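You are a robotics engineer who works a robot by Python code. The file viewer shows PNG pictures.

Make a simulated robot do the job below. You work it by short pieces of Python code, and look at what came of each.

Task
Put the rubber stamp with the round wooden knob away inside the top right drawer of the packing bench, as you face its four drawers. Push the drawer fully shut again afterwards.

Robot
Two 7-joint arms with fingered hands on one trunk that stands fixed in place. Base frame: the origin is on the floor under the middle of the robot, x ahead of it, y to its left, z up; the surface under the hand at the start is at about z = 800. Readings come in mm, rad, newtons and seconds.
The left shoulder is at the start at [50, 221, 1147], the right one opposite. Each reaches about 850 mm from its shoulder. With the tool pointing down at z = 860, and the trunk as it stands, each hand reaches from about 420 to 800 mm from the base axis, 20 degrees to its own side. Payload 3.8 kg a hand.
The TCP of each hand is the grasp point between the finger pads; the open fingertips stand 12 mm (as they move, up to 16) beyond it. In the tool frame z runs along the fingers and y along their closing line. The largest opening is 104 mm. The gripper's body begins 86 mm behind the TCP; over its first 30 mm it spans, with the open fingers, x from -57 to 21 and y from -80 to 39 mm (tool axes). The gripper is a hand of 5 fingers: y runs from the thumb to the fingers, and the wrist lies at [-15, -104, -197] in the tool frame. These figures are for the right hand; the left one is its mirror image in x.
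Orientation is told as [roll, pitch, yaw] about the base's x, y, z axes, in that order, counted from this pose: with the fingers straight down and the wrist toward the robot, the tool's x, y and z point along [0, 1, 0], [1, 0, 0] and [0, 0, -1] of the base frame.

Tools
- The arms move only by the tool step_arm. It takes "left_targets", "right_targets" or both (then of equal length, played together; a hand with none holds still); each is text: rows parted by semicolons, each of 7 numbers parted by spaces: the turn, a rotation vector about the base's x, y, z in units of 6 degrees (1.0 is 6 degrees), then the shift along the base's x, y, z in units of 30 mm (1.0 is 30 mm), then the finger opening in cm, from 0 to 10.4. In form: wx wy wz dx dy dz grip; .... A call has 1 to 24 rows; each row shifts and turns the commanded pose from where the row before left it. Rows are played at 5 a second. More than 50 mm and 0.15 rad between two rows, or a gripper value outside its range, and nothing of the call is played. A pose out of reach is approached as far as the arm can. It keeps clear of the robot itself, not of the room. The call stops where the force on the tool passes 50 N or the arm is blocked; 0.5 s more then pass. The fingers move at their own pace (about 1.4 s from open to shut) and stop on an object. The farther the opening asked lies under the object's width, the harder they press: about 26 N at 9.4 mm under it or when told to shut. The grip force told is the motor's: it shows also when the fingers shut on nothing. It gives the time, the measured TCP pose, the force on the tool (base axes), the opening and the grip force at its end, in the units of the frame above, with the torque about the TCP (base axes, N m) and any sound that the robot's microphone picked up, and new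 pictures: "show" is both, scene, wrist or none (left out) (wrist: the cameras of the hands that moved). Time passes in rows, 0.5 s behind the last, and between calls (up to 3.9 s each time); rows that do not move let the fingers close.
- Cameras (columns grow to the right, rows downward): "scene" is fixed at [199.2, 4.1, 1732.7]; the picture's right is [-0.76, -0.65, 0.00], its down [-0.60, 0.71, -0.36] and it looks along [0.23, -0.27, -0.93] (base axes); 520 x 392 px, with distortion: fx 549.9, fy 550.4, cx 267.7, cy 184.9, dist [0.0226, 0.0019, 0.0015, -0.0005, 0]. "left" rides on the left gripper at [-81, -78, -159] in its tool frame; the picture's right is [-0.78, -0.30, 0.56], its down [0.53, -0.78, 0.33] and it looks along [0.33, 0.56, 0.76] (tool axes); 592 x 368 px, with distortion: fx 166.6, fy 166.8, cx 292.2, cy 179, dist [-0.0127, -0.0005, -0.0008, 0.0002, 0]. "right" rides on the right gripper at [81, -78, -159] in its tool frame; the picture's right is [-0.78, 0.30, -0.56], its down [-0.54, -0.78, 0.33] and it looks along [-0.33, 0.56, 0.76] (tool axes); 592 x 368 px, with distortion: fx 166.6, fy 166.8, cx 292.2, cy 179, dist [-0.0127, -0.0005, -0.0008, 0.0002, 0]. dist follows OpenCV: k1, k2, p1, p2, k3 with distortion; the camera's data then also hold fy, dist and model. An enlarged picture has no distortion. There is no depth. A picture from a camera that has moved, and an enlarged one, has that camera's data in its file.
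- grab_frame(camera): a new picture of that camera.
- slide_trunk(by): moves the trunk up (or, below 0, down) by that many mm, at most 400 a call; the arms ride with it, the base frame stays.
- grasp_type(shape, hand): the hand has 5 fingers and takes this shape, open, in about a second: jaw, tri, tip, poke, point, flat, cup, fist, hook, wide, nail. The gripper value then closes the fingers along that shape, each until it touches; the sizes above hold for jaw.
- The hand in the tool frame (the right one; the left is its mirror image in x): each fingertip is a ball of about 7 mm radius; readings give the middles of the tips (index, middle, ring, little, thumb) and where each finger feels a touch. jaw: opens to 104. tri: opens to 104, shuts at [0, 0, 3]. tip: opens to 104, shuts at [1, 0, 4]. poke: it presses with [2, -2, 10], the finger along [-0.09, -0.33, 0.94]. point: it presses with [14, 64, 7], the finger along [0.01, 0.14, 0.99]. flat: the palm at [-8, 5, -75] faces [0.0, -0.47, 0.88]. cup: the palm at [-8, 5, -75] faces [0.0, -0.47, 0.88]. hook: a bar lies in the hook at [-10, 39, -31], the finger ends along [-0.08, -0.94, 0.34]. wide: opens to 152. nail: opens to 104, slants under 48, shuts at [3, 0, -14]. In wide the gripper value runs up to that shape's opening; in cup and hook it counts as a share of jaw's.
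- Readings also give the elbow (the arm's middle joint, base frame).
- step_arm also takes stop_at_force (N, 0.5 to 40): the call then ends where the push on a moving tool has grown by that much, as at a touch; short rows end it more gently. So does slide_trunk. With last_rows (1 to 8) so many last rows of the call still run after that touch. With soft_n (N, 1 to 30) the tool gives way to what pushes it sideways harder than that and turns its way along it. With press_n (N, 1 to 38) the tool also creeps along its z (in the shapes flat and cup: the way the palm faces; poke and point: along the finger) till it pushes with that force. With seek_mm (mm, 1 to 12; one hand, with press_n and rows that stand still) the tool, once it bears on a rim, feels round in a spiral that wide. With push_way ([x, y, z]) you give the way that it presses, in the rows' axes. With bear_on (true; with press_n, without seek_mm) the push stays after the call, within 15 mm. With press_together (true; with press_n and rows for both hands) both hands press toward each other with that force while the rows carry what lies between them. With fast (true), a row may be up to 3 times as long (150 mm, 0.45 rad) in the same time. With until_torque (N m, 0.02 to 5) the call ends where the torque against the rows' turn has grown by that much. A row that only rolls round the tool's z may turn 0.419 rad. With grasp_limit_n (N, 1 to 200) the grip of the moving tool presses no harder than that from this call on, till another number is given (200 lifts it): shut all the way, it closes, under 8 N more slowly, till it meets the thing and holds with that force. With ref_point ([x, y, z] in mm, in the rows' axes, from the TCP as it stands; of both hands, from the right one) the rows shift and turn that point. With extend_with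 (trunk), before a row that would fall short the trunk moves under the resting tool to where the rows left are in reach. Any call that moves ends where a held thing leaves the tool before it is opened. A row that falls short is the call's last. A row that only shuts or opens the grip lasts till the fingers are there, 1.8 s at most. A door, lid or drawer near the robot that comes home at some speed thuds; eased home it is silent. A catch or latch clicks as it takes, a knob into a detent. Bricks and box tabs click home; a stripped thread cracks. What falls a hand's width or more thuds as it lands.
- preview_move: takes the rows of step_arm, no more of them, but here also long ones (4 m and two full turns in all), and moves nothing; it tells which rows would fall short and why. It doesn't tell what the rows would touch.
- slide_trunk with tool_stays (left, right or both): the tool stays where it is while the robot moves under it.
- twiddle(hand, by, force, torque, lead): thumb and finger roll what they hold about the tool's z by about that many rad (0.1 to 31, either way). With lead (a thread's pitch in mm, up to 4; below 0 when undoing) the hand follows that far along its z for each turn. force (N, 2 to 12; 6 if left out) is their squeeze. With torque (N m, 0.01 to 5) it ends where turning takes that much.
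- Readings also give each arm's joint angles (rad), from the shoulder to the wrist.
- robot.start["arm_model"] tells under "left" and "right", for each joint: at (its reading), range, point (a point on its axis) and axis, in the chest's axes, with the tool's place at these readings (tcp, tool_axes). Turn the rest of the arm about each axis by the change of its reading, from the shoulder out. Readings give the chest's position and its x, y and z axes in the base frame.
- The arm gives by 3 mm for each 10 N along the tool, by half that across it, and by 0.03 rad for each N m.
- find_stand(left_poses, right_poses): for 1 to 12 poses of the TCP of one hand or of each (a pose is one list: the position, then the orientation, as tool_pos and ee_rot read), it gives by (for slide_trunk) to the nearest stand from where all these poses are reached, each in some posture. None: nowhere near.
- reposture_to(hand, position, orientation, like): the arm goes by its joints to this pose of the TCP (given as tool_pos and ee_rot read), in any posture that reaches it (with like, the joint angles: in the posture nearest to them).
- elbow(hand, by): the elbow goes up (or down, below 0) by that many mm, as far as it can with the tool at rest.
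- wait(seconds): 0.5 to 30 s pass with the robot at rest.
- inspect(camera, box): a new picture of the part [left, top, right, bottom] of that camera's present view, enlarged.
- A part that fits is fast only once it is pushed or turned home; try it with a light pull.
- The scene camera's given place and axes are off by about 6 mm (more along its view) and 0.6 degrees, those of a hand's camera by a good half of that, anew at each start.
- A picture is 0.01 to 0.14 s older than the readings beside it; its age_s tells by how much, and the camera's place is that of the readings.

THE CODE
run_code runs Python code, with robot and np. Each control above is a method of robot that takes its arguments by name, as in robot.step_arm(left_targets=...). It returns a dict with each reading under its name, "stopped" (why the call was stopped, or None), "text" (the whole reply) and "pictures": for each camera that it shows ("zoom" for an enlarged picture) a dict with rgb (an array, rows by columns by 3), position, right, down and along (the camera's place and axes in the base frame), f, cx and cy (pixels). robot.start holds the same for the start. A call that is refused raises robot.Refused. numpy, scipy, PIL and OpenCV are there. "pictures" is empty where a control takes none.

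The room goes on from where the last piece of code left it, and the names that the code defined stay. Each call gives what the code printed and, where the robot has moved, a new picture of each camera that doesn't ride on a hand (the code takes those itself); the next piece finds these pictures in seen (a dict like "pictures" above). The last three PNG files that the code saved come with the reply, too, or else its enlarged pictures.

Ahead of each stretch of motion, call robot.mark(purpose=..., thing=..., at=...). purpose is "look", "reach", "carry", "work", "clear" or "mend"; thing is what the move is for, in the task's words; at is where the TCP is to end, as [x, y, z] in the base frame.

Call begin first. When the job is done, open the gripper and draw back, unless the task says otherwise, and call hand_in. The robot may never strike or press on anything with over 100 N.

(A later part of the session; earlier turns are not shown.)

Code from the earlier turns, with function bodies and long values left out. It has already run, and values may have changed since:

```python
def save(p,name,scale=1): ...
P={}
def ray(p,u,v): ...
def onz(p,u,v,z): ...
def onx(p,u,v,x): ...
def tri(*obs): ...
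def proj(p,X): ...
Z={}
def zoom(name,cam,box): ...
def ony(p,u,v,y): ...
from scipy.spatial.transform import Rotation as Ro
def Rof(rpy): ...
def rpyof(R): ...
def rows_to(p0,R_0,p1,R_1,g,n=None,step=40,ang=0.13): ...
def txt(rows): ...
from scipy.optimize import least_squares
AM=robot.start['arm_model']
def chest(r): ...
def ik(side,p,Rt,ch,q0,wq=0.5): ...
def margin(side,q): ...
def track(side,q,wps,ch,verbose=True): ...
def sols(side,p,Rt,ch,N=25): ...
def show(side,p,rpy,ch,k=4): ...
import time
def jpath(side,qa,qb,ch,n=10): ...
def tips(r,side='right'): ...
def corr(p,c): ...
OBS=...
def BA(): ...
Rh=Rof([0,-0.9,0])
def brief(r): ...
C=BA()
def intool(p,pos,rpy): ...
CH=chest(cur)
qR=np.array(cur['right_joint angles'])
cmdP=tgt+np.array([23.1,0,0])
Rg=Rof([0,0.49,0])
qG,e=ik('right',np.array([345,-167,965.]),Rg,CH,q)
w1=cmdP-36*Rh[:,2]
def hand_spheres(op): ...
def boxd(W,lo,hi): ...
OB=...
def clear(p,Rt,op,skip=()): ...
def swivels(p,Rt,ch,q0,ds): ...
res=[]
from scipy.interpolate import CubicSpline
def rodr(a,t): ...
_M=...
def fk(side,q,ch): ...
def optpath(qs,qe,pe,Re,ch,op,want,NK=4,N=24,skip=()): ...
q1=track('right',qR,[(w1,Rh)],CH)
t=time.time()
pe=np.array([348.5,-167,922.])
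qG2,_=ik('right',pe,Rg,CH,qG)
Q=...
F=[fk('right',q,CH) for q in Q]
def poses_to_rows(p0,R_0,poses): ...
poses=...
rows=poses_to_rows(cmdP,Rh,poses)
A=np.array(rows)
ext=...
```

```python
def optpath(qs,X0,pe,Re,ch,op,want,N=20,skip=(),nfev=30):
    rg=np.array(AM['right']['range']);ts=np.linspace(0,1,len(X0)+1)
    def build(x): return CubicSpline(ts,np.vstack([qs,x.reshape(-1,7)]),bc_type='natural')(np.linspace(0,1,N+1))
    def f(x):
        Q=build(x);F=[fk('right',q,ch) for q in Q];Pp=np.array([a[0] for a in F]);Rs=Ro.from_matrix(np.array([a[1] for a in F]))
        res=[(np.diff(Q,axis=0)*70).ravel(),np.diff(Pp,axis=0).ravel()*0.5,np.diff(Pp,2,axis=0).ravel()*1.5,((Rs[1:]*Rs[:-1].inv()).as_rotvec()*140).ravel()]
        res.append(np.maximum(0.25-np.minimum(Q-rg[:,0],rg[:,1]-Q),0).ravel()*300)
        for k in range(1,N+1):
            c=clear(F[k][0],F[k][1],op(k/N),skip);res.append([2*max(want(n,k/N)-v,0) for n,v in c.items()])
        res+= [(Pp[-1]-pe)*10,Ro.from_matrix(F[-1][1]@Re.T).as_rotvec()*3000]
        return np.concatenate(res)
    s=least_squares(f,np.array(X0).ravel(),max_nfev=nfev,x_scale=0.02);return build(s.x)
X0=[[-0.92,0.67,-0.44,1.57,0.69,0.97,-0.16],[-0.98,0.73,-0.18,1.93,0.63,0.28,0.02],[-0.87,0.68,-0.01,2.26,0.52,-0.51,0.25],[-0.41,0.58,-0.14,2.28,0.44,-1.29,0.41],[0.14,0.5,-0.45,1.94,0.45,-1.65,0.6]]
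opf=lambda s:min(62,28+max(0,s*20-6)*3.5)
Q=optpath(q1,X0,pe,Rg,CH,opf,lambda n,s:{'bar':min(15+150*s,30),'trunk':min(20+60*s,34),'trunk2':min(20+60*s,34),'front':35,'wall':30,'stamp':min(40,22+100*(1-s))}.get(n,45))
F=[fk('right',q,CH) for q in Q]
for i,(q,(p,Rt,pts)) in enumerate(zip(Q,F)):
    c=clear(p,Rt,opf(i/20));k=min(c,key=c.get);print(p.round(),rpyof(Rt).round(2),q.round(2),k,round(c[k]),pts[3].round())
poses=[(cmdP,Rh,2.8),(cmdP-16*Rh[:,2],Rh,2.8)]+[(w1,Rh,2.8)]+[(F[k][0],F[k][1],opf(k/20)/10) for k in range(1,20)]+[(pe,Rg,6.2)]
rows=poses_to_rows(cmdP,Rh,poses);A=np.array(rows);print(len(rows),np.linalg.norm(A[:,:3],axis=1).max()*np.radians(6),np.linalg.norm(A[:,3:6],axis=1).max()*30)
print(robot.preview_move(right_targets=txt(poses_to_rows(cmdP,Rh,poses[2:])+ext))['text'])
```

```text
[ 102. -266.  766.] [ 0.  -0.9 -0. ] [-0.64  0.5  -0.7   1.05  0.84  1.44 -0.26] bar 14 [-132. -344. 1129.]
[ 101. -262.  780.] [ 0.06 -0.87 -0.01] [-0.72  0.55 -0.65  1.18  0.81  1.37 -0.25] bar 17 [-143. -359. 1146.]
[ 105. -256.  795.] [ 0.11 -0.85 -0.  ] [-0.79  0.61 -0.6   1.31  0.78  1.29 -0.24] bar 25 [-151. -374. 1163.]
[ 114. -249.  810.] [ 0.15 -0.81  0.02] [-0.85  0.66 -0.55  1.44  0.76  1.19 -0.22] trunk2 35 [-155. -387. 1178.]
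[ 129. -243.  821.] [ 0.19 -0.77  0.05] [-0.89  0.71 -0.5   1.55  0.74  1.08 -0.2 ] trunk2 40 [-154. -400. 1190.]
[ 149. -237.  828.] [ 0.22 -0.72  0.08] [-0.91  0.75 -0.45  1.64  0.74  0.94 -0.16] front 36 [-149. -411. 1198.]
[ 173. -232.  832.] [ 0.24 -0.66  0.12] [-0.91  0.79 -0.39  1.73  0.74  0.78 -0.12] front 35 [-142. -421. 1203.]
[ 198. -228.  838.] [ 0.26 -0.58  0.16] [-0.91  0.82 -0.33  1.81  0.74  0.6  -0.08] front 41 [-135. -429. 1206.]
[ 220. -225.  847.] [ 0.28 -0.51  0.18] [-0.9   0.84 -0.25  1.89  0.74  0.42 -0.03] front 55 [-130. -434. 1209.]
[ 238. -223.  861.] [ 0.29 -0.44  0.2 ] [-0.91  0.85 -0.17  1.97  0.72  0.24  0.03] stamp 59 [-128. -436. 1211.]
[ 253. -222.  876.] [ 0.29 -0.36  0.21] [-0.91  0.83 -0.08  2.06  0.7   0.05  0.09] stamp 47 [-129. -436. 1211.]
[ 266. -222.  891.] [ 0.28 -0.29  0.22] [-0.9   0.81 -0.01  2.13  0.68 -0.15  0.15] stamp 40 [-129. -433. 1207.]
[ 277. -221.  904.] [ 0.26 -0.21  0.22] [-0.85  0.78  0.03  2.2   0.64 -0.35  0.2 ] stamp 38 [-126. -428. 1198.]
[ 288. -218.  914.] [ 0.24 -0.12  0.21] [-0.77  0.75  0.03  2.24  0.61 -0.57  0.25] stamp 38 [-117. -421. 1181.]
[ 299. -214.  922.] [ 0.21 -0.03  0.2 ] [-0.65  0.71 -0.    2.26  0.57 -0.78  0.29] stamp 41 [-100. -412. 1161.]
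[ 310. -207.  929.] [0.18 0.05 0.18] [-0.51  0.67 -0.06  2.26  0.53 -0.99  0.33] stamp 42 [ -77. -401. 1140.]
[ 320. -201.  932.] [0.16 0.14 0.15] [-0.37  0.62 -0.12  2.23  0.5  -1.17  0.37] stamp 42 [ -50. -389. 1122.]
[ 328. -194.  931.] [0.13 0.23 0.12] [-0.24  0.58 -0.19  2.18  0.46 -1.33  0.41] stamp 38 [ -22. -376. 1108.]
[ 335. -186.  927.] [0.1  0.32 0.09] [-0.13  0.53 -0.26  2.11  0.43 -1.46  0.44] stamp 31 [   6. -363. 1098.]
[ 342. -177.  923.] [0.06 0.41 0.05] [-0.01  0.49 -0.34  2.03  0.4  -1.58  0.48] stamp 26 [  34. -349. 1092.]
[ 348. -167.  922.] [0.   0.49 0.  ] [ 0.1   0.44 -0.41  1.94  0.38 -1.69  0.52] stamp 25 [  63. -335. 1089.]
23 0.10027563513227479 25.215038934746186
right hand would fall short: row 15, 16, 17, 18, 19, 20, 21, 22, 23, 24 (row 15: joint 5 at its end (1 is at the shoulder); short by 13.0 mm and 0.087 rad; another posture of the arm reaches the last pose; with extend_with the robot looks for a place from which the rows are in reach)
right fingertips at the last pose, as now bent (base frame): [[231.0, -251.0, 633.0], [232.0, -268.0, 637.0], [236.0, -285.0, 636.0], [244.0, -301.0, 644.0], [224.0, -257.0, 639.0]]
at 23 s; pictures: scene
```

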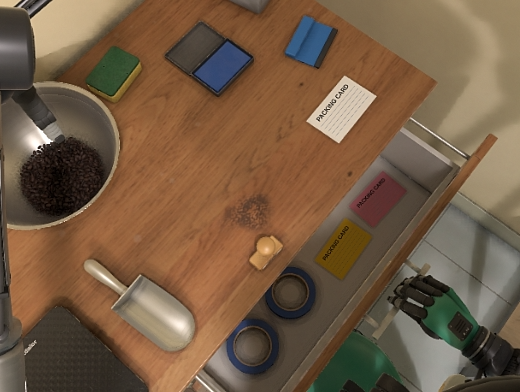

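```python
def optpath(qs,X0,pe,Re,ch,op,want,q3,N=20,skip=(),nfev=25):
    rg=np.array(AM['right']['range']);ts=np.linspace(0,1,len(X0)+1)
    def build(x): return CubicSpline(ts,np.vstack([qs,x.reshape(-1,7)]),bc_type='natural')(np.linspace(0,1,N+1))
    def f(x):
        Q=build(x);F=[fk('right',q,ch) for q in Q];Pp=np.array([a[0] for a in F]);Rs=Ro.from_matrix(np.array([a[1] for a in F]))
        res=[(np.diff(Q,axis=0)*70).ravel(),np.diff(Pp,axis=0).ravel()*0.5,np.diff(Pp,2,axis=0).ravel()*1.5,((Rs[1:]*Rs[:-1].inv()).as_rotvec()*140).ravel()]
        res.append(np.maximum(0.25-np.minimum(Q-rg[:,0],rg[:,1]-Q),0).ravel()*300)
        res.append((Q[:,2]-q3)*100)
        res.append(np.maximum(np.minimum(766+np.arange(N+1)*13,830)-Pp[:,2],0)*2)
        for k in range(1,N+1):
            c=clear(F[k][0],F[k][1],op(k/N),skip);res.append([2*max(want(n,k/N)-v,0) for n,v in c.items()])
        res+= [(Pp[-1]-pe)*10,Ro.from_matrix(F[-1][1]@Re.T).as_rotvec()*3000]
        return np.concatenate(res)
    s=least_squares(f,np.array(X0).ravel(),max_nfev=nfev,x_scale=0.02);return build(s.x)
wantf=lambda n,s:{'bar':min(15+150*s,30),'trunk':min(20+60*s,34),'trunk2':min(20+60*s,34),'front':35,'wall':30,'stamp':min(40,22+100*(1-s))}.get(n,45)
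cands={}
for q3 in (-0.7,):
    X0=[]
    for k in (4,8,12,16,20):
        qq=Q[k].copy();d=q3-qq[2];qq[2]+=d;qq[0]-=0.8*d;qq[1]-=0.4*d;X0.append(qq)
    Q2=optpath(q1,X0,pe,Rg,CH,opf,wantf,q3)
    F2=[fk('right',q,CH) for q in Q2]
    for i,(q,(p,Rt,pts)) in enumerate(zip(Q2,F2)):
        c=clear(p,Rt,opf(i/20));k=min(c,key=c.get)
        if i%2==0: print(p.round(),rpyof(Rt).round(2),q.round(2),k,round(c[k]),pts[3].round())
    poses=[(cmdP,Rh,2.8),(cmdP-16*Rh[:,2],Rh,2.8)]+[(w1,Rh,2.8)]+[(F2[k][0],F2[k][1],opf(k/20)/10) for k in range(1,20)]+[(pe,Rg,6.2)]
    rows=poses_to_rows(cmdP,Rh,poses);A=np.array(rows);print(len(rows),np.linalg.norm(A[:,:3],axis=1).max()*np.radians(6),np.linalg.norm(A[:,3:6],axis=1).max()*30)
    print(robot.preview_move(right_targets=txt(poses_to_rows(cmdP,Rh,poses[2:])+ext))['text']);cands[q3]=(Q2,poses)
```

```text
[ 102. -266.  766.] [ 0.  -0.9 -0. ] [-0.64  0.5  -0.7   1.05  0.84  1.44 -0.26] bar 14 [-132. -344. 1129.]
[ 100. -259.  793.] [ 0.14 -0.81  0.03] [-0.76  0.69 -0.7   1.32  0.83  1.29 -0.22] bar 27 [-137. -392. 1167.]
[ 113. -243.  819.] [ 0.27 -0.7   0.1 ] [-0.81  0.9  -0.69  1.57  0.86  1.1  -0.16] front 46 [-118. -438. 1203.]
[ 146. -231.  839.] [ 0.37 -0.55  0.21] [-0.77  1.12 -0.7   1.77  0.93  0.85 -0.07] front 51 [ -73. -476. 1236.]
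[ 184. -218.  860.] [ 0.43 -0.37  0.33] [-0.63  1.32 -0.7   1.94  1.    0.55  0.07] front 67 [ -25. -500. 1269.]
[ 218. -204.  889.] [ 0.45 -0.2   0.42] [-0.45  1.44 -0.7   2.08  1.01  0.22  0.25] stamp 60 [   6. -508. 1294.]
[ 250. -194.  915.] [ 0.43 -0.03  0.44] [-0.25  1.45 -0.69  2.17  0.98 -0.14  0.44] stamp 43 [  19. -509. 1298.]
[ 277. -183.  932.] [0.37 0.12 0.4 ] [-0.07  1.35 -0.69  2.22  0.94 -0.53  0.58] stamp 38 [  27. -502. 1271.]
[ 304. -176.  940.] [0.28 0.25 0.31] [ 0.1   1.17 -0.69  2.19  0.88 -0.92  0.67] stamp 40 [  45. -483. 1226.]
[ 330. -175.  932.] [0.16 0.37 0.17] [ 0.22  0.96 -0.71  2.09  0.77 -1.24  0.74] stamp 32 [  72. -449. 1180.]
[ 348. -167.  922.] [0.   0.49 0.  ] [ 0.33  0.73 -0.75  1.94  0.64 -1.53  0.79] stamp 25 [ 104. -402. 1144.]
23 0.1220657363589262 23.7047310826499
every row is in reach
right fingertips at the last pose, as now bent (base frame): [[231.0, -251.0, 633.0], [231.0, -268.0, 636.0], [235.0, -285.0, 635.0], [243.0, -301.0, 644.0], [223.0, -257.0, 638.0]]
at 23 s; pictures: scene
```

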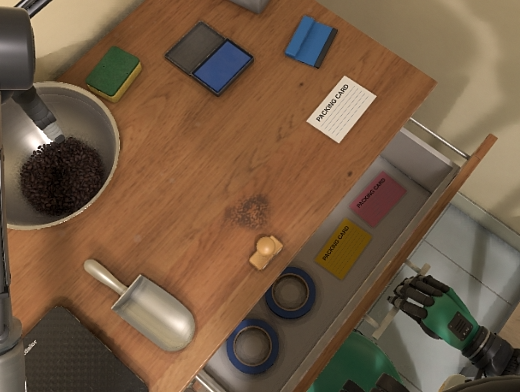

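```python
print(robot.preview_move(right_targets=txt(rows))['text'].split('\n')[0])
robot.mark(purpose='reach',thing='rubber stamp with the round wooden knob',at=[348.5,-167,856])
cur=robot.step_arm(right_targets=txt(rows),show='both');brief(cur);print(cur['stopped'])
cmdP=pe.copy();cmdR=Rg
P['rG']=cur['pictures']['right'];save(P['rG'],'rG.png',2)
zoom('g1','right',[215,150,345,280])
zoom('g2','scene',[190,150,370,320])
```

```text
every row is in reach
clock: 29.1
right_tool_pos: [349.2, -165.5, 921.3]
right_ee_rot: [0.004, 0.497, -0.001]
right_force: [-0.2, -0.4, 0.2]
right_torque: [-0.03, -0.03, 0.03]
right_width: 60.0
right_grip_force: 0.0
right_shape: jaw
right_fingertips: [[6.2, 38.4, 4.0], [-10.9, 37.8, 4.5], [-28.0, 38.6, 0.6], [-41.5, 39.4, -11.9], [0.4, -38.7, 2.8]]
right_joint angles: [0.312, 0.724, -0.726, 1.937, 0.639, -1.539, 0.78]
right_elbow: [102.2, -399.6, 1139.1]
right joints allow a turn about the tool's z of: [2.443, -3.316]
the trunk leant on something, up to 4 N
trunk travel left (down, up): [-425.0, 31.0]
chest position: [-29.4, 0.1, 1355.7]
None
g1 (373, 592, 3) {'position': array([ 354.8,  -86.4, 1099.9]), 'right': array([ 0.5237, -0.7778,  0.3475]), 'down': array([-0.8422, -0.5341,  0.0739]), 'along': array([ 0.1281, -0.3314, -0.9348]), 'f': 474.8, 'cx': 331.1, 'cy': 82.7, 'age_s': 0.03}
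g2 (392, 520, 3) {'position': array([ 199.2,    4.1, 1732.7]), 'right': array([-0.7641, -0.6451,  0.    ]), 'down': array([-0.6022,  0.7134, -0.3584]), 'along': array([ 0.2312, -0.2739, -0.9336]), 'f': 1270.4, 'cx': 231.4, 'cy': 80.5, 'age_s': 0.02}
at 29 s; pictures: scene, rG.png, g1.png, g2.png
```

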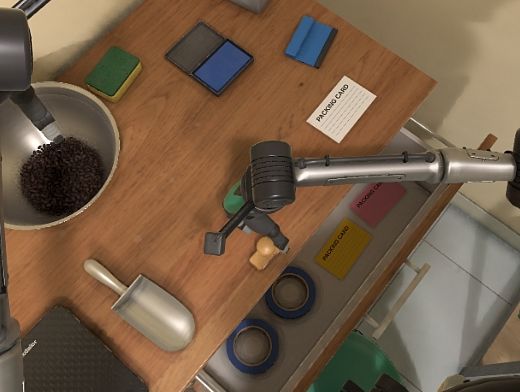

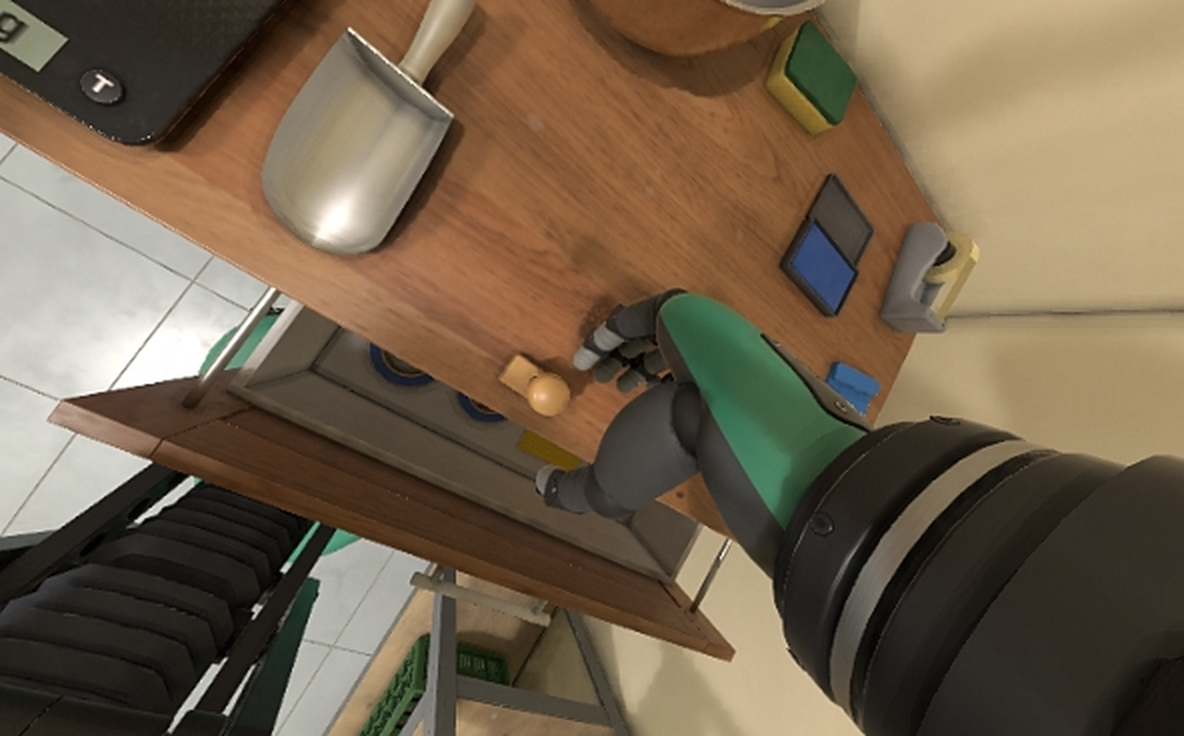

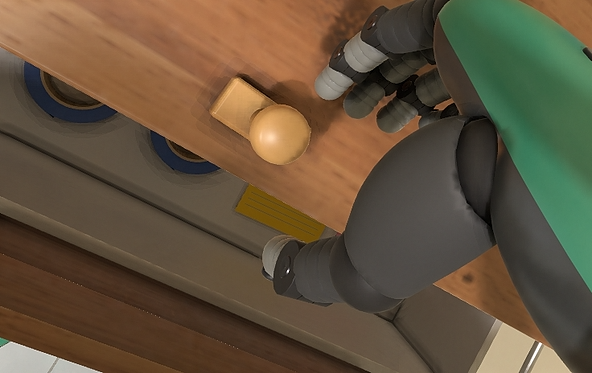

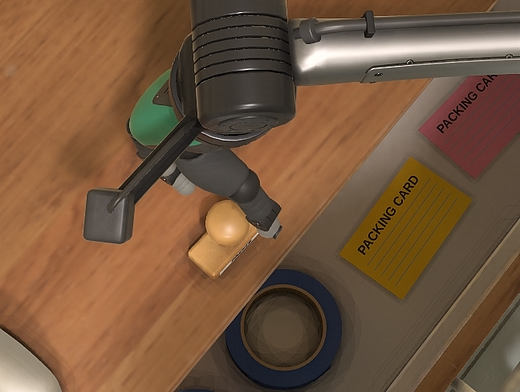

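```python
g1,g2=Z['g1'],Z['g2']
OBS['knob']+=[('R',g1,280,134),('S',g2,227,223)]
OBS['ycard']=[('R',g1,236,211),('S',g2,403,299),('S',Z['d2'],382,123)]
OBS['fcornerR']=[('R',g1,393,321),('S',Z['d1'],321,214)]
OBS['fcornerL']=[('R',P['rG'],310/2,369/2),('L',Z['d4'],174,217)]
OBS['frontTR']=[('R',P['rG'],730/2,660/2),('S',Z['d1'],473,86)]
OBS['frontTRi']=[('R',P['rG'],734/2,651/2),('S',Z['d1'],456,77)]
OBS['boxTR']=[('R',P['rG'],669/2,583/2),('S',Z['d1'],370,157)]
T=tips(cur);print([proj(corr(g1,C['R']),t).round() for t in T],[proj(corr(g2,C['S']),t).round() for t in T])
C=BA()
G1,RG,G2=corr(g1,C['R']),corr(P['rG'],C['R']),corr(g2,C['S'])
print('table edge',[onz(G1,u,v,800).round() for u,v in [(0,47),(240,180),(520,335)]])
print('box top L',onx(RG,245/2,387/2,191).round(),'front top edges',[onz(RG,u/2,v/2,775).round() for u,v in [(163,440),(153,461),(500,575),(490,590)]])
zoom('g3','right',[15,130,200,260])
zoom('g4','left',[420,200,592,368])
```

```text
[array([325.,  80.]), array([353., 101.]), array([385., 117.]), array([425., 123.]), array([275., 253.])] [array([181., 188.]), array([199., 171.]), array([212., 149.]), array([217., 124.]), array([264., 230.])]
S [ 0.9 -0.3 -0.6] [0.04 0.03 0.37]
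R [2.3 2.5 0.6] [-0.31  0.41 -0.08]
L [-2.8  2.9  6.2] [-0.36  0.27  0.13]
hl (array([ 283.7, -188.1,  744. ]), [1.6, 1.7, 0.9, 0.9, 1.0, 1.8])
hr (array([ 284.6, -354.4,  745.5]), [0.6, 1.1, 0.5, 1.3, 0.5])
knob (array([ 348.6, -169.9,  855.8]), [0.4, 0.9, 1.4, 0.5, 0.7, 0.4, 0.6])
corner (array([ 313.4, -650.2,  799.3]), [0.8, 1.0, 0.6])
bfl (array([ 337.7, -141. ,  815.6]), [0.5, 1.3, 0.9, 0.9])
bfr (array([ 335.7, -197.3,  817.7]), [1.2, 1.4, 0.5, 0.5, 0.5])
bbl (array([ 363. , -141.9,  816.3]), [0.3, 0.4, 0.2])
bbr (array([ 360.8, -199.1,  816.4]), [0.7, 1.5, 0.3, 1.1])
card1 (array([ 456.2, -416.9,  804. ]), [0.5, 0.6, 0.3, 0.4])
ink (array([ 620.5, -350.2,  801. ]), [0.3, 0.4, 0.5, 0.2])
knot (array([ 327.8, -383.3,  801. ]), [0.5, 0.5])
ycard (array([ 229.4, -289.7,  504.1]), [0.2, 0.5, 0.4])
fcornerR (array([ 191.6, -595.5,  496.2]), [0.4, 0.4])
fcornerL (array([193.9,  46.3, 518.7]), [0.0, 0.0])
frontTR (array([ 159.2, -639.6,  771.4]), [0.4, 0.4])
frontTRi (array([ 174.1, -636.1,  773.3]), [0.2, 0.2])
boxTR (array([ 186.5, -582.6,  671.8]), [3.0, 3.0])
table edge [array([310., -29., 800.]), array([ 309., -181.,  800.]), array([ 309., -463.,  800.])]
box top L [191.  48. 671.] front top edges [array([172.,  36., 775.]), array([156.,  33., 775.]), array([ 167., -255.,  775.]), array([ 150., -254.,  775.])]
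g3 (373, 592, 3) {'position': array([ 354.8,  -86.4, 1099.9]), 'right': array([ 0.5237, -0.7778,  0.3475]), 'down': array([-0.8422, -0.5341,  0.0739]), 'along': array([ 0.1281, -0.3314, -0.9348]), 'f': 456.1, 'cx': 822.0, 'cy': 138.9, 'age_s': 0.03}
g4 (373, 592, 3) {'position': array([ 491.9, -124.9, 1421.1]), 'right': array([-0.2957, -0.7756, -0.5578]), 'down': array([-0.7764,  0.5352, -0.3326]), 'along': array([ 0.5564,  0.3348, -0.7604]), 'f': 334.7, 'cx': -72.6, 'cy': -42.7, 'age_s': 0.046}
at 29 s; pictures: g3.png, g4.png
```

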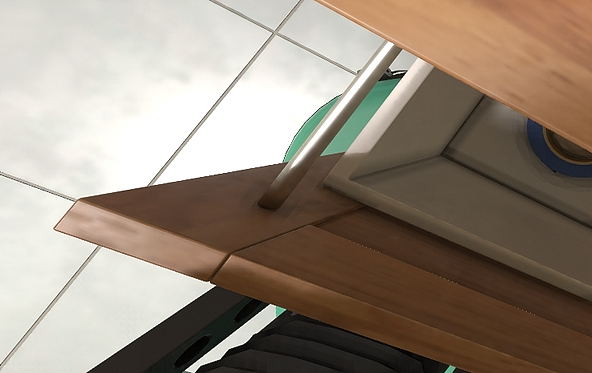

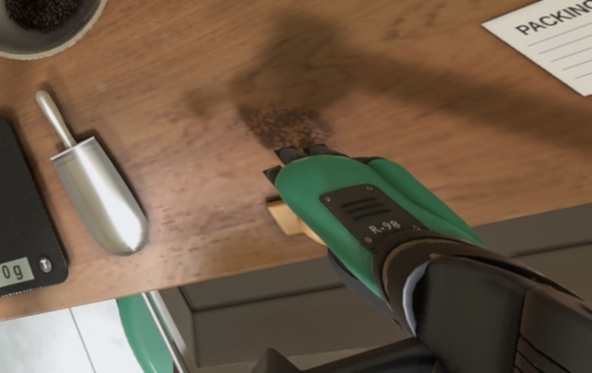

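```python
gG=np.array([348.6,-169.9,855.8])+[0,1.8,0]+1.5*Rg[:,2]
rows=rows_to(cmdP,Rg,gG+[0,0,12],Rg,6.0,n=3)+rows_to(gG+[0,0,12],Rg,gG,Rg,5.0,n=1)
cur=robot.step_arm(right_targets=txt(rows),stop_at_force=4);brief(cur);print(cur['stopped'])
if cur['stopped'] is None:
    cmdP=gG.copy()
    cur=robot.step_arm(right_targets='0 0 0 0 0 0 0',grasp_limit_n=12);brief(cur);print(cur['stopped'])
zoom('h1','right',[235,150,345,270])
zoom('h2','scene',[215,190,315,290])
```

```text
clock: 32.3
right_tool_pos: [346.8, -169.0, 853.2]
right_ee_rot: [0.005, 0.493, 0.004]
right_force: [0.7, -0.1, -0.6]
right_torque: [-0.01, -0.01, 0.0]
right_width: 48.8
right_grip_force: 0.2
right_shape: jaw
right_fingertips: [[5.4, 30.6, 3.6], [-11.2, 32.8, 4.3], [-28.5, 33.5, 0.7], [-43.0, 34.0, -11.8], [-0.5, -31.2, 3.6]]
right_joint angles: [0.265, 0.672, -0.778, 1.77, 0.559, -1.37, 0.74]
right_elbow: [96.3, -386.6, 1127.3]
right joints allow a turn about the tool's z of: [1.047, -2.269]
trunk travel left (down, up): [-425.0, 31.0]
chest position: [-29.9, -0.4, 1355.7]
None
clock: 33.8
right_tool_pos: [346.8, -169.2, 853.3]
right_ee_rot: [0.003, 0.492, 0.003]
right_force: [-0.3, -1.3, 1.0]
right_mean force: [0.3, 0.11, 0.17]
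right_torque: [-0.02, -0.01, -0.04]
right_width: 22.3
right_grip_force: 7.8
right_shape: jaw
right_fingertips: [[6.7, 19.9, 3.8], [-10.9, 14.5, 4.2], [-28.2, 12.0, 0.8], [-43.4, 14.3, -12.3], [-0.3, -20.8, 2.6]]
right_touch: [[6.7, 15.1, 4.2], [-5.7, 11.5, 4.2], -, -, [-0.6, -15.1, 0.9]]
right_joint angles: [0.265, 0.674, -0.778, 1.77, 0.559, -1.37, 0.742]
right_elbow: [96.3, -386.6, 1127.3]
right joints allow a turn about the tool's z of: [1.047, -2.269]
trunk travel left (down, up): [-425.0, 31.0]
chest position: [-29.9, -0.4, 1355.7]
None
h1 (373, 592, 3) {'position': array([ 352.9,  -87.9, 1030.2]), 'right': array([ 0.5247, -0.7775,  0.3467]), 'down': array([-0.8415, -0.5351,  0.0737]), 'along': array([ 0.1283, -0.3304, -0.9351]), 'f': 515.5, 'cx': 302.8, 'cy': 89.7, 'age_s': 0.02}
h2 (392, 520, 3) {'position': array([ 199.2,    4.1, 1732.7]), 'right': array([-0.7641, -0.6451,  0.    ]), 'down': array([-0.6022,  0.7134, -0.3584]), 'along': array([ 0.2312, -0.2739, -0.9336]), 'f': 2159.4, 'cx': 270.7, 'cy': -20.2, 'age_s': 0.044}
at 34 s; pictures: scene, h1.png, h2.png
```

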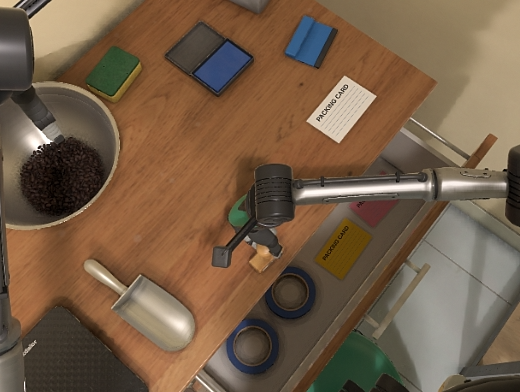

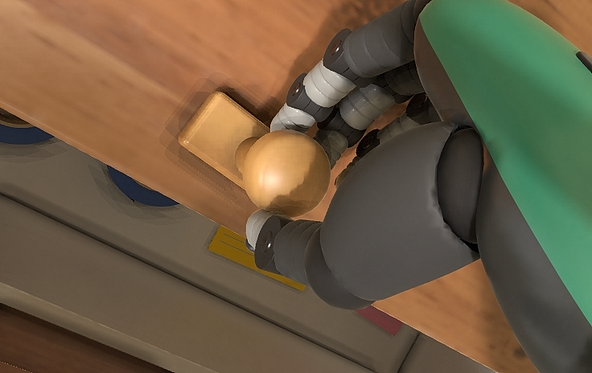

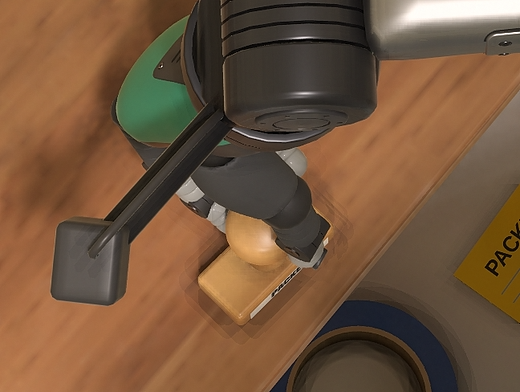

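```python
H1,H2=corr(Z['h1'],C['R']),corr(Z['h2'],C['S'])
for n,X in dict(knob=(348.6,-169.9,855.8),bfl=(337.7,-141,815.6),bbl=(363,-141.9,816.3),bfr=(335.7,-197.3,817.7)).items(): print(n,proj(H1,X).round(),proj(H2,X).round())
print('knob',tri((H1,287,172),(H2,257,236)),'bfl',tri((H1,181,139),(H2,239,319)),'bbl',tri((H1,219,93),(H2,200,279)))
zoom('h3','right',[265,170,320,235])
zoom('h4','scene',[243,235,290,280])
```

```text
knob [295. 175.] [264. 222.]
bfl [195. 142.] [241. 312.]
bbl [230.  92.] [198. 273.]
bfr [299. 209.] [328. 216.]
knob (array([ 347. , -162.9,  862.1]), [1.2, 1.2]) bfl (array([ 336. , -136.6,  816.3]), [1.3, 1.3]) bbl (array([ 360.7, -140. ,  812.6]), [1.1, 1.1])
h3 (373, 592, 3) {'position': array([ 352.9,  -87.9, 1030.2]), 'right': array([ 0.5247, -0.7775,  0.3467]), 'down': array([-0.8415, -0.5351,  0.0737]), 'along': array([ 0.1283, -0.3304, -0.9351]), 'f': 955.6, 'cx': 294.1, 'cy': 51.5, 'age_s': 0.02}
h4 (392, 520, 3) {'position': array([ 199.2,    4.1, 1732.7]), 'right': array([-0.7641, -0.6451,  0.    ]), 'down': array([-0.6022,  0.7134, -0.3584]), 'along': array([ 0.2312, -0.2739, -0.9336]), 'f': 4799.0, 'cx': 270.3, 'cy': -436.4, 'age_s': 0.044}
at 34 s; pictures: h3.png, h4.png
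```

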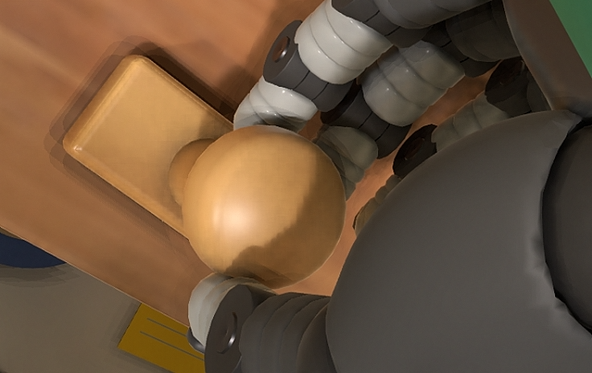

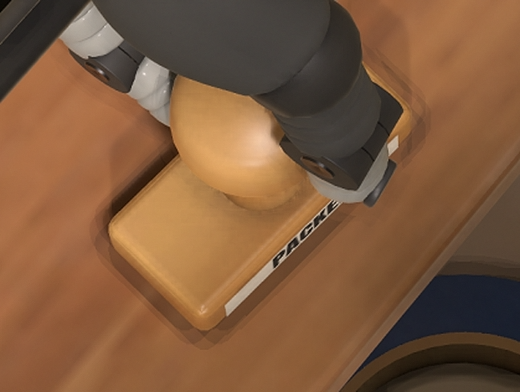

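```python
OB['table']=([310,-650,776],[900,600,800]);OB['front']=([159,-640,460],[175,70,775]);OB['wall']=([159,-600,460],[191,50,672])
def clear2(p,Rt,op=29):
    c=clear(p,Rt,op,('stamp','scoop','bar','trunk','trunk2'))
    loc=Rg.T@np.array([[x,y,z] for x in(-14,14) for y in(-26,33) for z in(-54,-37)]).T
    W=p+(Rt@loc).T
    for k in c: c[k]=min(c[k],boxd(W,*OB[k]).min())
    return c
for z in range(860,549,-20):
    best=max(((min(clear2(np.array([x,-261,z]),Rg).values()),x) for x in range(205,262)))
    print(z,best[1],round(best[0]),{x:round(min(clear2(np.array([x,-261,z]),Rg).values())) for x in (218,224,230,236)})
over=np.array([222,-261.5,872.])
poses=[(cmdP+[0,0,6],Rg,0),(cmdP+[-1,-1,16],Rg,0),(cmdP+[-8,-6,26],Rg,0)]
a_=poses[-1][0];b_=over+[10,7,6]
poses+=[(a_+(b_-a_)*k/6+[0,0,4*np.sin(np.pi*k/6)],Rg,0) for k in range(1,7)]+[(over,Rg,0)]
rows=poses_to_rows(cmdP,Rg,poses)
print(robot.preview_move(right_targets=txt(rows))['text'].split('\n')[0])
robot.mark(purpose='carry',thing='rubber stamp with the round wooden knob',at=[236,-261,557])
cur=robot.step_arm(right_targets=txt(rows),show='both');brief(cur);print(cur['stopped']);cmdP=over.copy()
P['rO']=cur['pictures']['right'];save(P['rO'],'rO.png',2)
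zoom('i1','right',[215,130,345,270])
zoom('i2','scene',[240,180,420,350])
```

```text
860 237 57 {218: 42, 224: 47, 230: 51, 236: 56}
840 230 42 {218: 31, 224: 37, 230: 42, 236: 39}
820 222 33 {218: 29, 224: 31, 230: 26, 236: 22}
800 218 29 {218: 29, 224: 24, 230: 18, 236: 12}
780 224 23 {218: 18, 224: 23, 230: 17, 236: 11}
760 221 18 {218: 15, 224: 15, 230: 10, 236: 5}
740 219 16 {218: 15, 224: 12, 230: 6, 236: 0}
720 220 15 {218: 13, 224: 12, 230: 6, 236: 0}
700 225 20 {218: 13, 224: 19, 230: 17, 236: 13}
680 236 22 {218: 9, 224: 12, 230: 17, 236: 22}
660 241 22 {218: -1, 224: 5, 230: 11, 236: 17}
640 239 19 {218: -1, 224: 5, 230: 11, 236: 17}
620 239 19 {218: -1, 224: 5, 230: 11, 236: 17}
600 239 20 {218: -1, 224: 5, 230: 11, 236: 17}
580 243 24 {218: -1, 224: 5, 230: 11, 236: 17}
560 245 26 {218: -1, 224: 5, 230: 11, 236: 17}
every row is in reach
clock: 36.2
right_tool_pos: [222.3, -261.6, 872.4]
right_ee_rot: [0.005, 0.49, 0.004]
right_force: [-0.8, 0.8, 0.3]
right_torque: [0.0, -0.02, 0.0]
right_width: 20.8
right_grip_force: 9.8
right_shape: jaw
right_fingertips: [[7.0, 20.2, 3.7], [-11.3, 14.8, 2.8], [-28.2, 12.0, 0.8], [-43.4, 14.3, -12.3], [0.3, -18.8, 3.2]]
right_touch: [[5.7, 15.6, 3.8], [-7.3, 10.4, 2.7], -, -, [1.2, -14.9, 1.8]]
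right_joint angles: [-0.201, 1.21, -0.599, 2.182, 0.632, -1.1, 0.901]
right_elbow: [12.9, -485.8, 1233.8]
right joints allow a turn about the tool's z of: [2.094, -3.665]
trunk travel left (down, up): [-425.0, 31.0]
chest position: [-28.3, -0.8, 1355.5]
None
i1 (373, 592, 3) {'position': array([ 227.4, -181.8, 1051.4]), 'right': array([ 0.5235, -0.778 ,  0.3472]), 'down': array([-0.8419, -0.5349,  0.0707]), 'along': array([ 0.1307, -0.3293, -0.9351]), 'f': 441.7, 'cx': 328.6, 'cy': 130.0, 'age_s': 0.032}
i2 (392, 520, 3) {'position': array([ 199.2,    4.1, 1732.7]), 'right': array([-0.7641, -0.6451,  0.    ]), 'down': array([-0.6022,  0.7134, -0.3584]), 'along': array([ 0.2312, -0.2739, -0.9336]), 'f': 1271.7, 'cx': 116.1, 'cy': 11.4, 'age_s': 0.022}
at 36 s; pictures: scene, rO.png, i1.png, i2.png
```

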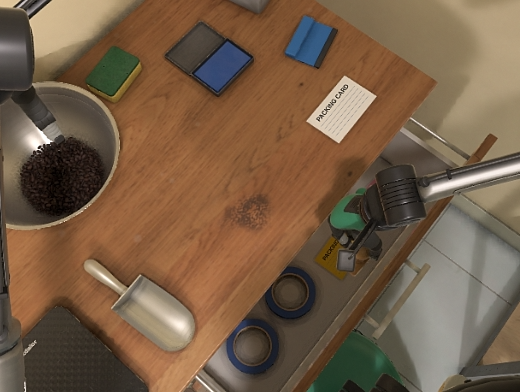

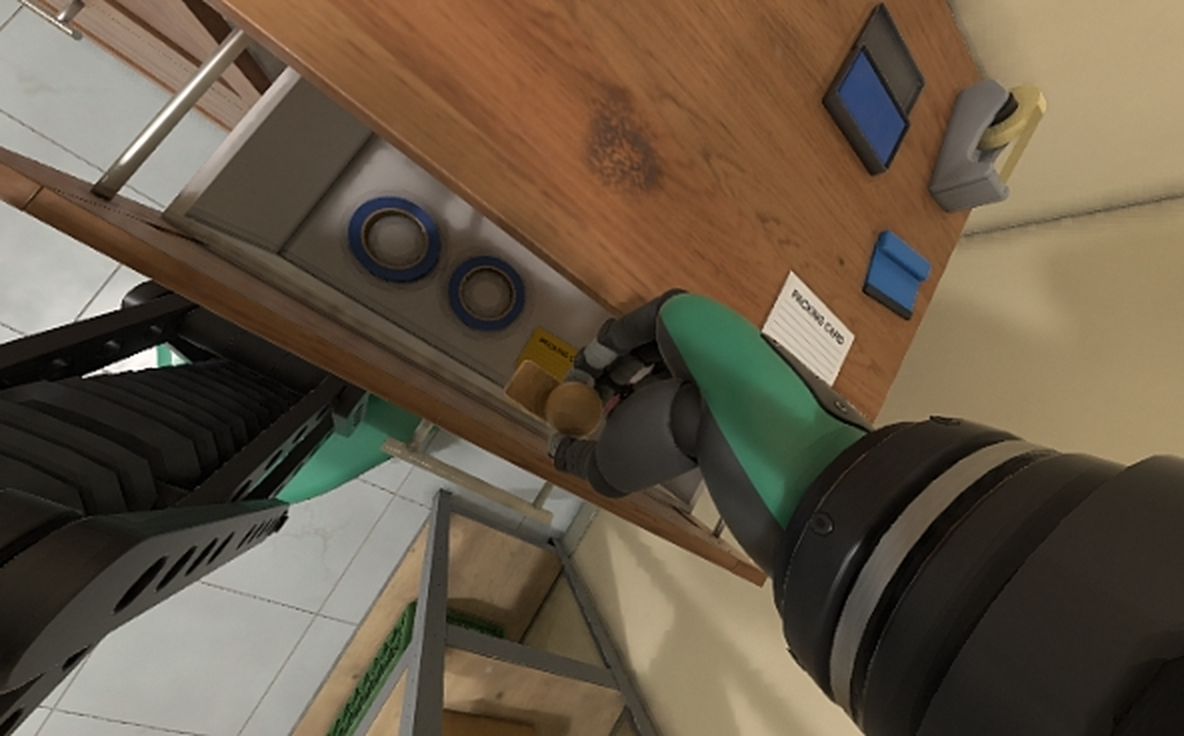

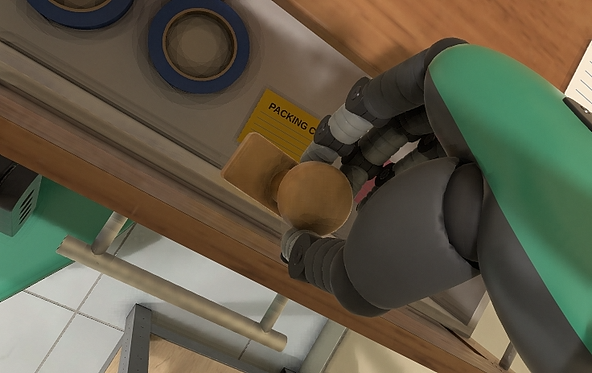

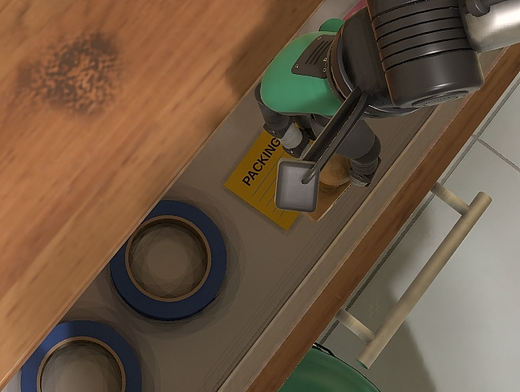

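```python
I1,I2=corr(Z['i1'],C['R']),corr(Z['i2'],C['S'])
print('tape centre',tri((I1,199,44),(I2,168,255)),'card BL',tri((I1,266,89),(I2,224,184)))
tc=tri((I1,199,44),(I2,168,255))[0]
print('tape rim',[onz(I2,u,v,tc[2]).round() for u,v in [(227,255),(168,199),(210,215),(205,300)]])
print('bar',tri((I1,62,245),(I2,365,363)),tri((I1,284,343),(I2,486,197)))
cur=robot.slide_trunk(by=-50);brief(cur);print(cur['stopped'])
```

```text
tape centre (array([ 296.9, -189.1,  546.5]), [3.0, 3.0]) card BL (array([ 304.3, -287.8,  491.1]), [2.4, 2.4])
tape rim [array([ 258., -225.,  546.]), array([ 333., -231.,  546.]), array([ 293., -245.,  546.]), array([ 248., -180.,  546.])]
bar (array([ 118.7, -187.8,  752.7]), [0.2, 0.2]) (array([ 119.8, -352.1,  750.2]), [0.6, 0.6])
clock: 37.5
right_tool_pos: [222.0, -261.7, 822.1]
right_ee_rot: [0.003, 0.492, 0.003]
right_force: [-0.7, 0.2, -0.3]
right_torque: [0.01, 0.01, 0.0]
right_width: 20.8
right_grip_force: 9.2
right_shape: jaw
right_fingertips: [[6.4, 20.1, 3.5], [-11.5, 14.4, 3.8], [-28.2, 12.0, 0.8], [-43.4, 14.3, -12.3], [-0.7, -19.4, 3.5]]
right_touch: [[6.2, 14.8, 4.2], [-7.1, 9.5, 3.6], -, -, [0.6, -14.6, 1.2]]
right_joint angles: [-0.241, 1.197, -0.546, 2.199, 0.621, -1.112, 0.894]
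right_elbow: [9.3, -489.1, 1179.0]
trunk travel left (down, up): [-375.0, 81.0]
chest position: [-23.5, 0.5, 1303.7]
None
at 37 s; pictures: scene
```

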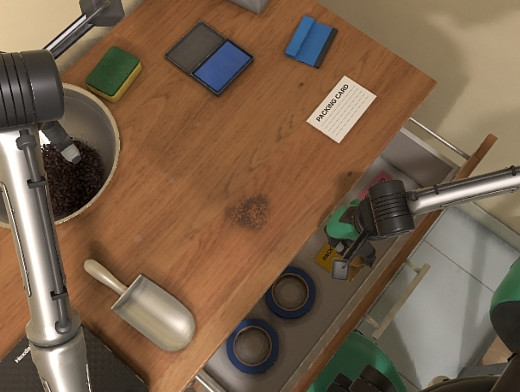

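```python
cmdP=np.array([222,-261.5,822.])
wp=[[220.5,-262.5,790],[219.5,-263,760],[219,-263.5,738],[220,-264,718],[225,-264.5,698],[231,-265,680],[234,-265,660],[234,-265,625],[234,-265,590]]
poses=[(np.array(w,float),Rg,0) for w in wp]
rows=poses_to_rows(cmdP,Rg,poses)
pv=robot.preview_move(right_targets=txt(rows+rows_to([0,0,0],Rg,[0,0,-50],Rg,0,n=2)))['text'].split('\n')[0];print(pv)
if pv.startswith('every'):
    cur=robot.step_arm(right_targets=txt(rows),stop_at_force=5,show='both');brief(cur);print(cur['stopped'])
    P['rP']=cur['pictures']['right'];save(P['rP'],'rP.png',2)
    zoom('j1','right',[195,110,345,270])
    zoom('j2','scene',[260,190,400,330])
```

```text
every row is in reach
clock: 47.2
right_tool_pos: [234.3, -265.0, 590.6]
right_ee_rot: [-0.003, 0.491, 0.001]
right_force: [-0.7, -0.1, -0.8]
right_torque: [-0.04, -0.01, -0.03]
right_width: 20.4
right_grip_force: 12.1
right_shape: jaw
right_fingertips: [[7.2, 19.4, 4.1], [-11.3, 15.1, 4.0], [-28.2, 12.0, 0.8], [-43.4, 14.3, -12.3], [0.7, -19.5, 2.6]]
right_touch: [[5.6, 15.0, 4.3], [-7.0, 10.1, 2.3], -, -, [1.2, -14.1, 2.2]]
right_joint angles: [-0.016, 0.614, -0.777, 1.237, 0.433, -0.7, 0.579]
right_elbow: [27.6, -372.0, 1051.1]
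right joints allow a turn about the tool's z of: [1.571, -0.349]
trunk travel left (down, up): [-375.0, 81.0]
chest position: [-23.1, 0.6, 1303.9]
None
j1 (373, 592, 3) {'position': array([ 238.8, -181.7,  767.3]), 'right': array([ 0.524 , -0.775 ,  0.3533]), 'down': array([-0.8415, -0.5353,  0.0741]), 'along': array([ 0.1317, -0.3361, -0.9326]), 'f': 385.8, 'cx': 348.0, 'cy': 160.4, 'age_s': 0.046}
j2 (392, 520, 3) {'position': array([ 199.2,    4.1, 1732.7]), 'right': array([-0.7641, -0.6451,  0.    ]), 'down': array([-0.6022,  0.7134, -0.3584]), 'along': array([ 0.2312, -0.2739, -0.9336]), 'f': 1543.0, 'cx': 85.3, 'cy': -14.2, 'age_s': 0.036}
at 47 s; pictures: scene, rP.png, j1.png, j2.png
```

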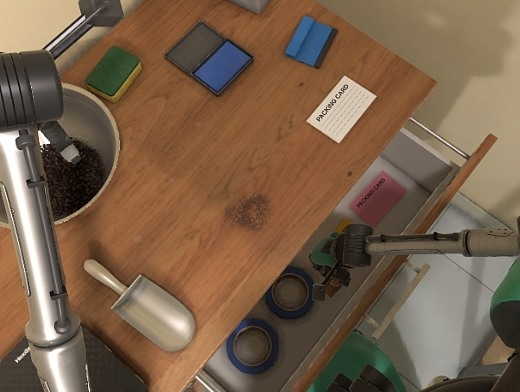

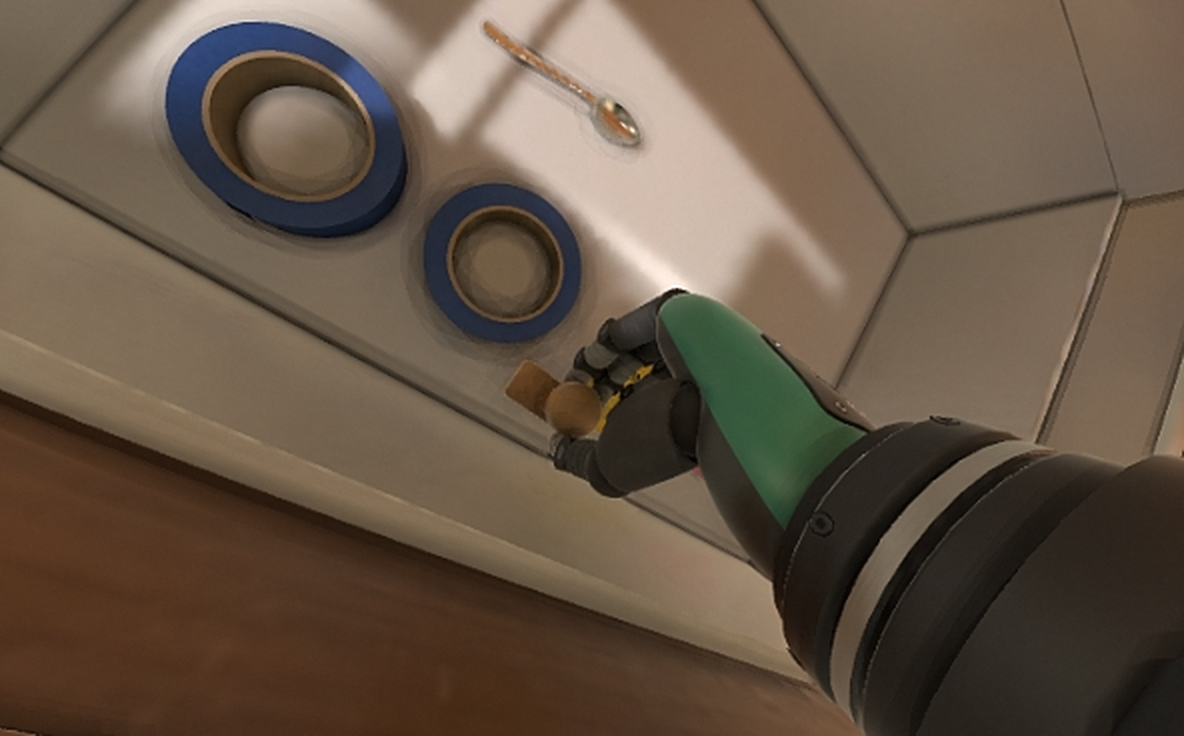

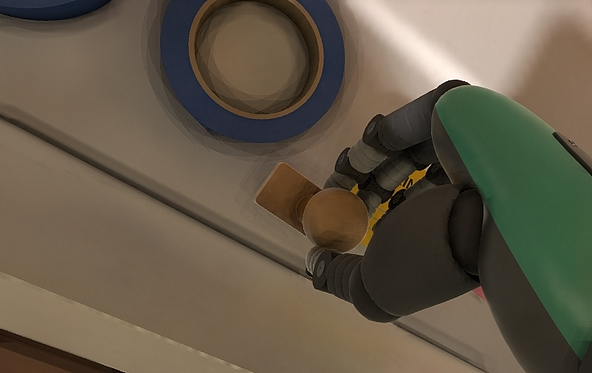

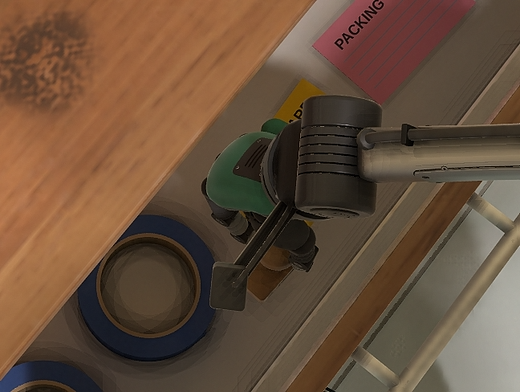

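```python
J1,J2,RP=corr(Z['j1'],C['R']),corr(Z['j2'],C['S']),corr(P['rP'],C['R'])
print('floor',onx(J1,0,115,191.5).round(),onx(J1,300,275,191.5).round(),'tape',tri((RP,506/2,263/2),(J2,147,285)))
print('tape rim',[onz(J1,u,v,527).round() for u,v in [(215,130),(262,143),(310,128)]],'stamp corners',[onz(J1,u,v,553).round() for u,v in [(255,200),(282,162)]])
cmdP=np.array([234,-265,590.])
rows=rows_to(cmdP,Rg,[234,-265,568],Rg,0,n=2)+rows_to([234,-265,568],Rg,[234,-265,541],Rg,0,n=12)
cur=robot.step_arm(right_targets=txt(rows),stop_at_force=2.5,show='wrist');brief(cur);print(cur['stopped'])
zoom('k1','right',[225,140,335,260])
```

```text
floor [ 192. -106.  526.] [ 192. -288.  528.] tape (array([ 299.1, -189.4,  520.1]), [2.8, 2.8])
tape rim [array([ 242., -193.,  527.]), array([ 250., -220.,  527.]), array([ 275., -240.,  527.])] stamp corners [array([ 221., -230.,  553.]), array([ 246., -232.,  553.])]
clock: 50.7
right_tool_pos: [233.4, -266.0, 550.5]
right_ee_rot: [-0.002, 0.489, 0.001]
right_force: [-0.5, 0.2, -0.3]
right_torque: [-0.04, 0.02, -0.01]
right_width: 20.4
right_grip_force: 11.9
right_shape: jaw
right_fingertips: [[6.7, 18.8, 4.8], [-10.1, 14.6, 4.5], [-28.2, 12.0, 0.8], [-43.4, 14.3, -12.3], [0.1, -19.1, 3.8]]
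right_touch: [[5.5, 13.8, 2.6], [-5.7, 10.1, 3.3], -, -, [0.5, -13.8, 1.9]]
right_joint angles: [0.063, 0.492, -0.805, 0.965, 0.466, -0.571, 0.489]
right_elbow: [49.7, -342.0, 1038.6]
right joints allow a turn about the tool's z of: [1.222, -0.175]
trunk travel left (down, up): [-375.0, 82.0]
chest position: [-23.2, 0.4, 1303.9]
stopped in row 12 (right hand): the force on the tool changed by as much as was asked; the commanded pose now lies on the row's line, as far along as the tool got
stopped in row 12 (right hand): the force on the tool changed by as much as was asked; the commanded pose now lies on the row's line, as far along as the tool got
k1 (373, 592, 3) {'position': array([ 239.3, -183.3,  726.8]), 'right': array([ 0.5231, -0.7759,  0.3526]), 'down': array([-0.8419, -0.5348,  0.072 ]), 'along': array([ 0.1327, -0.3345, -0.933 ]), 'f': 515.9, 'cx': 334.2, 'cy': 120.7, 'age_s': 0.022}
at 51 s; pictures: scene, k1.png
```

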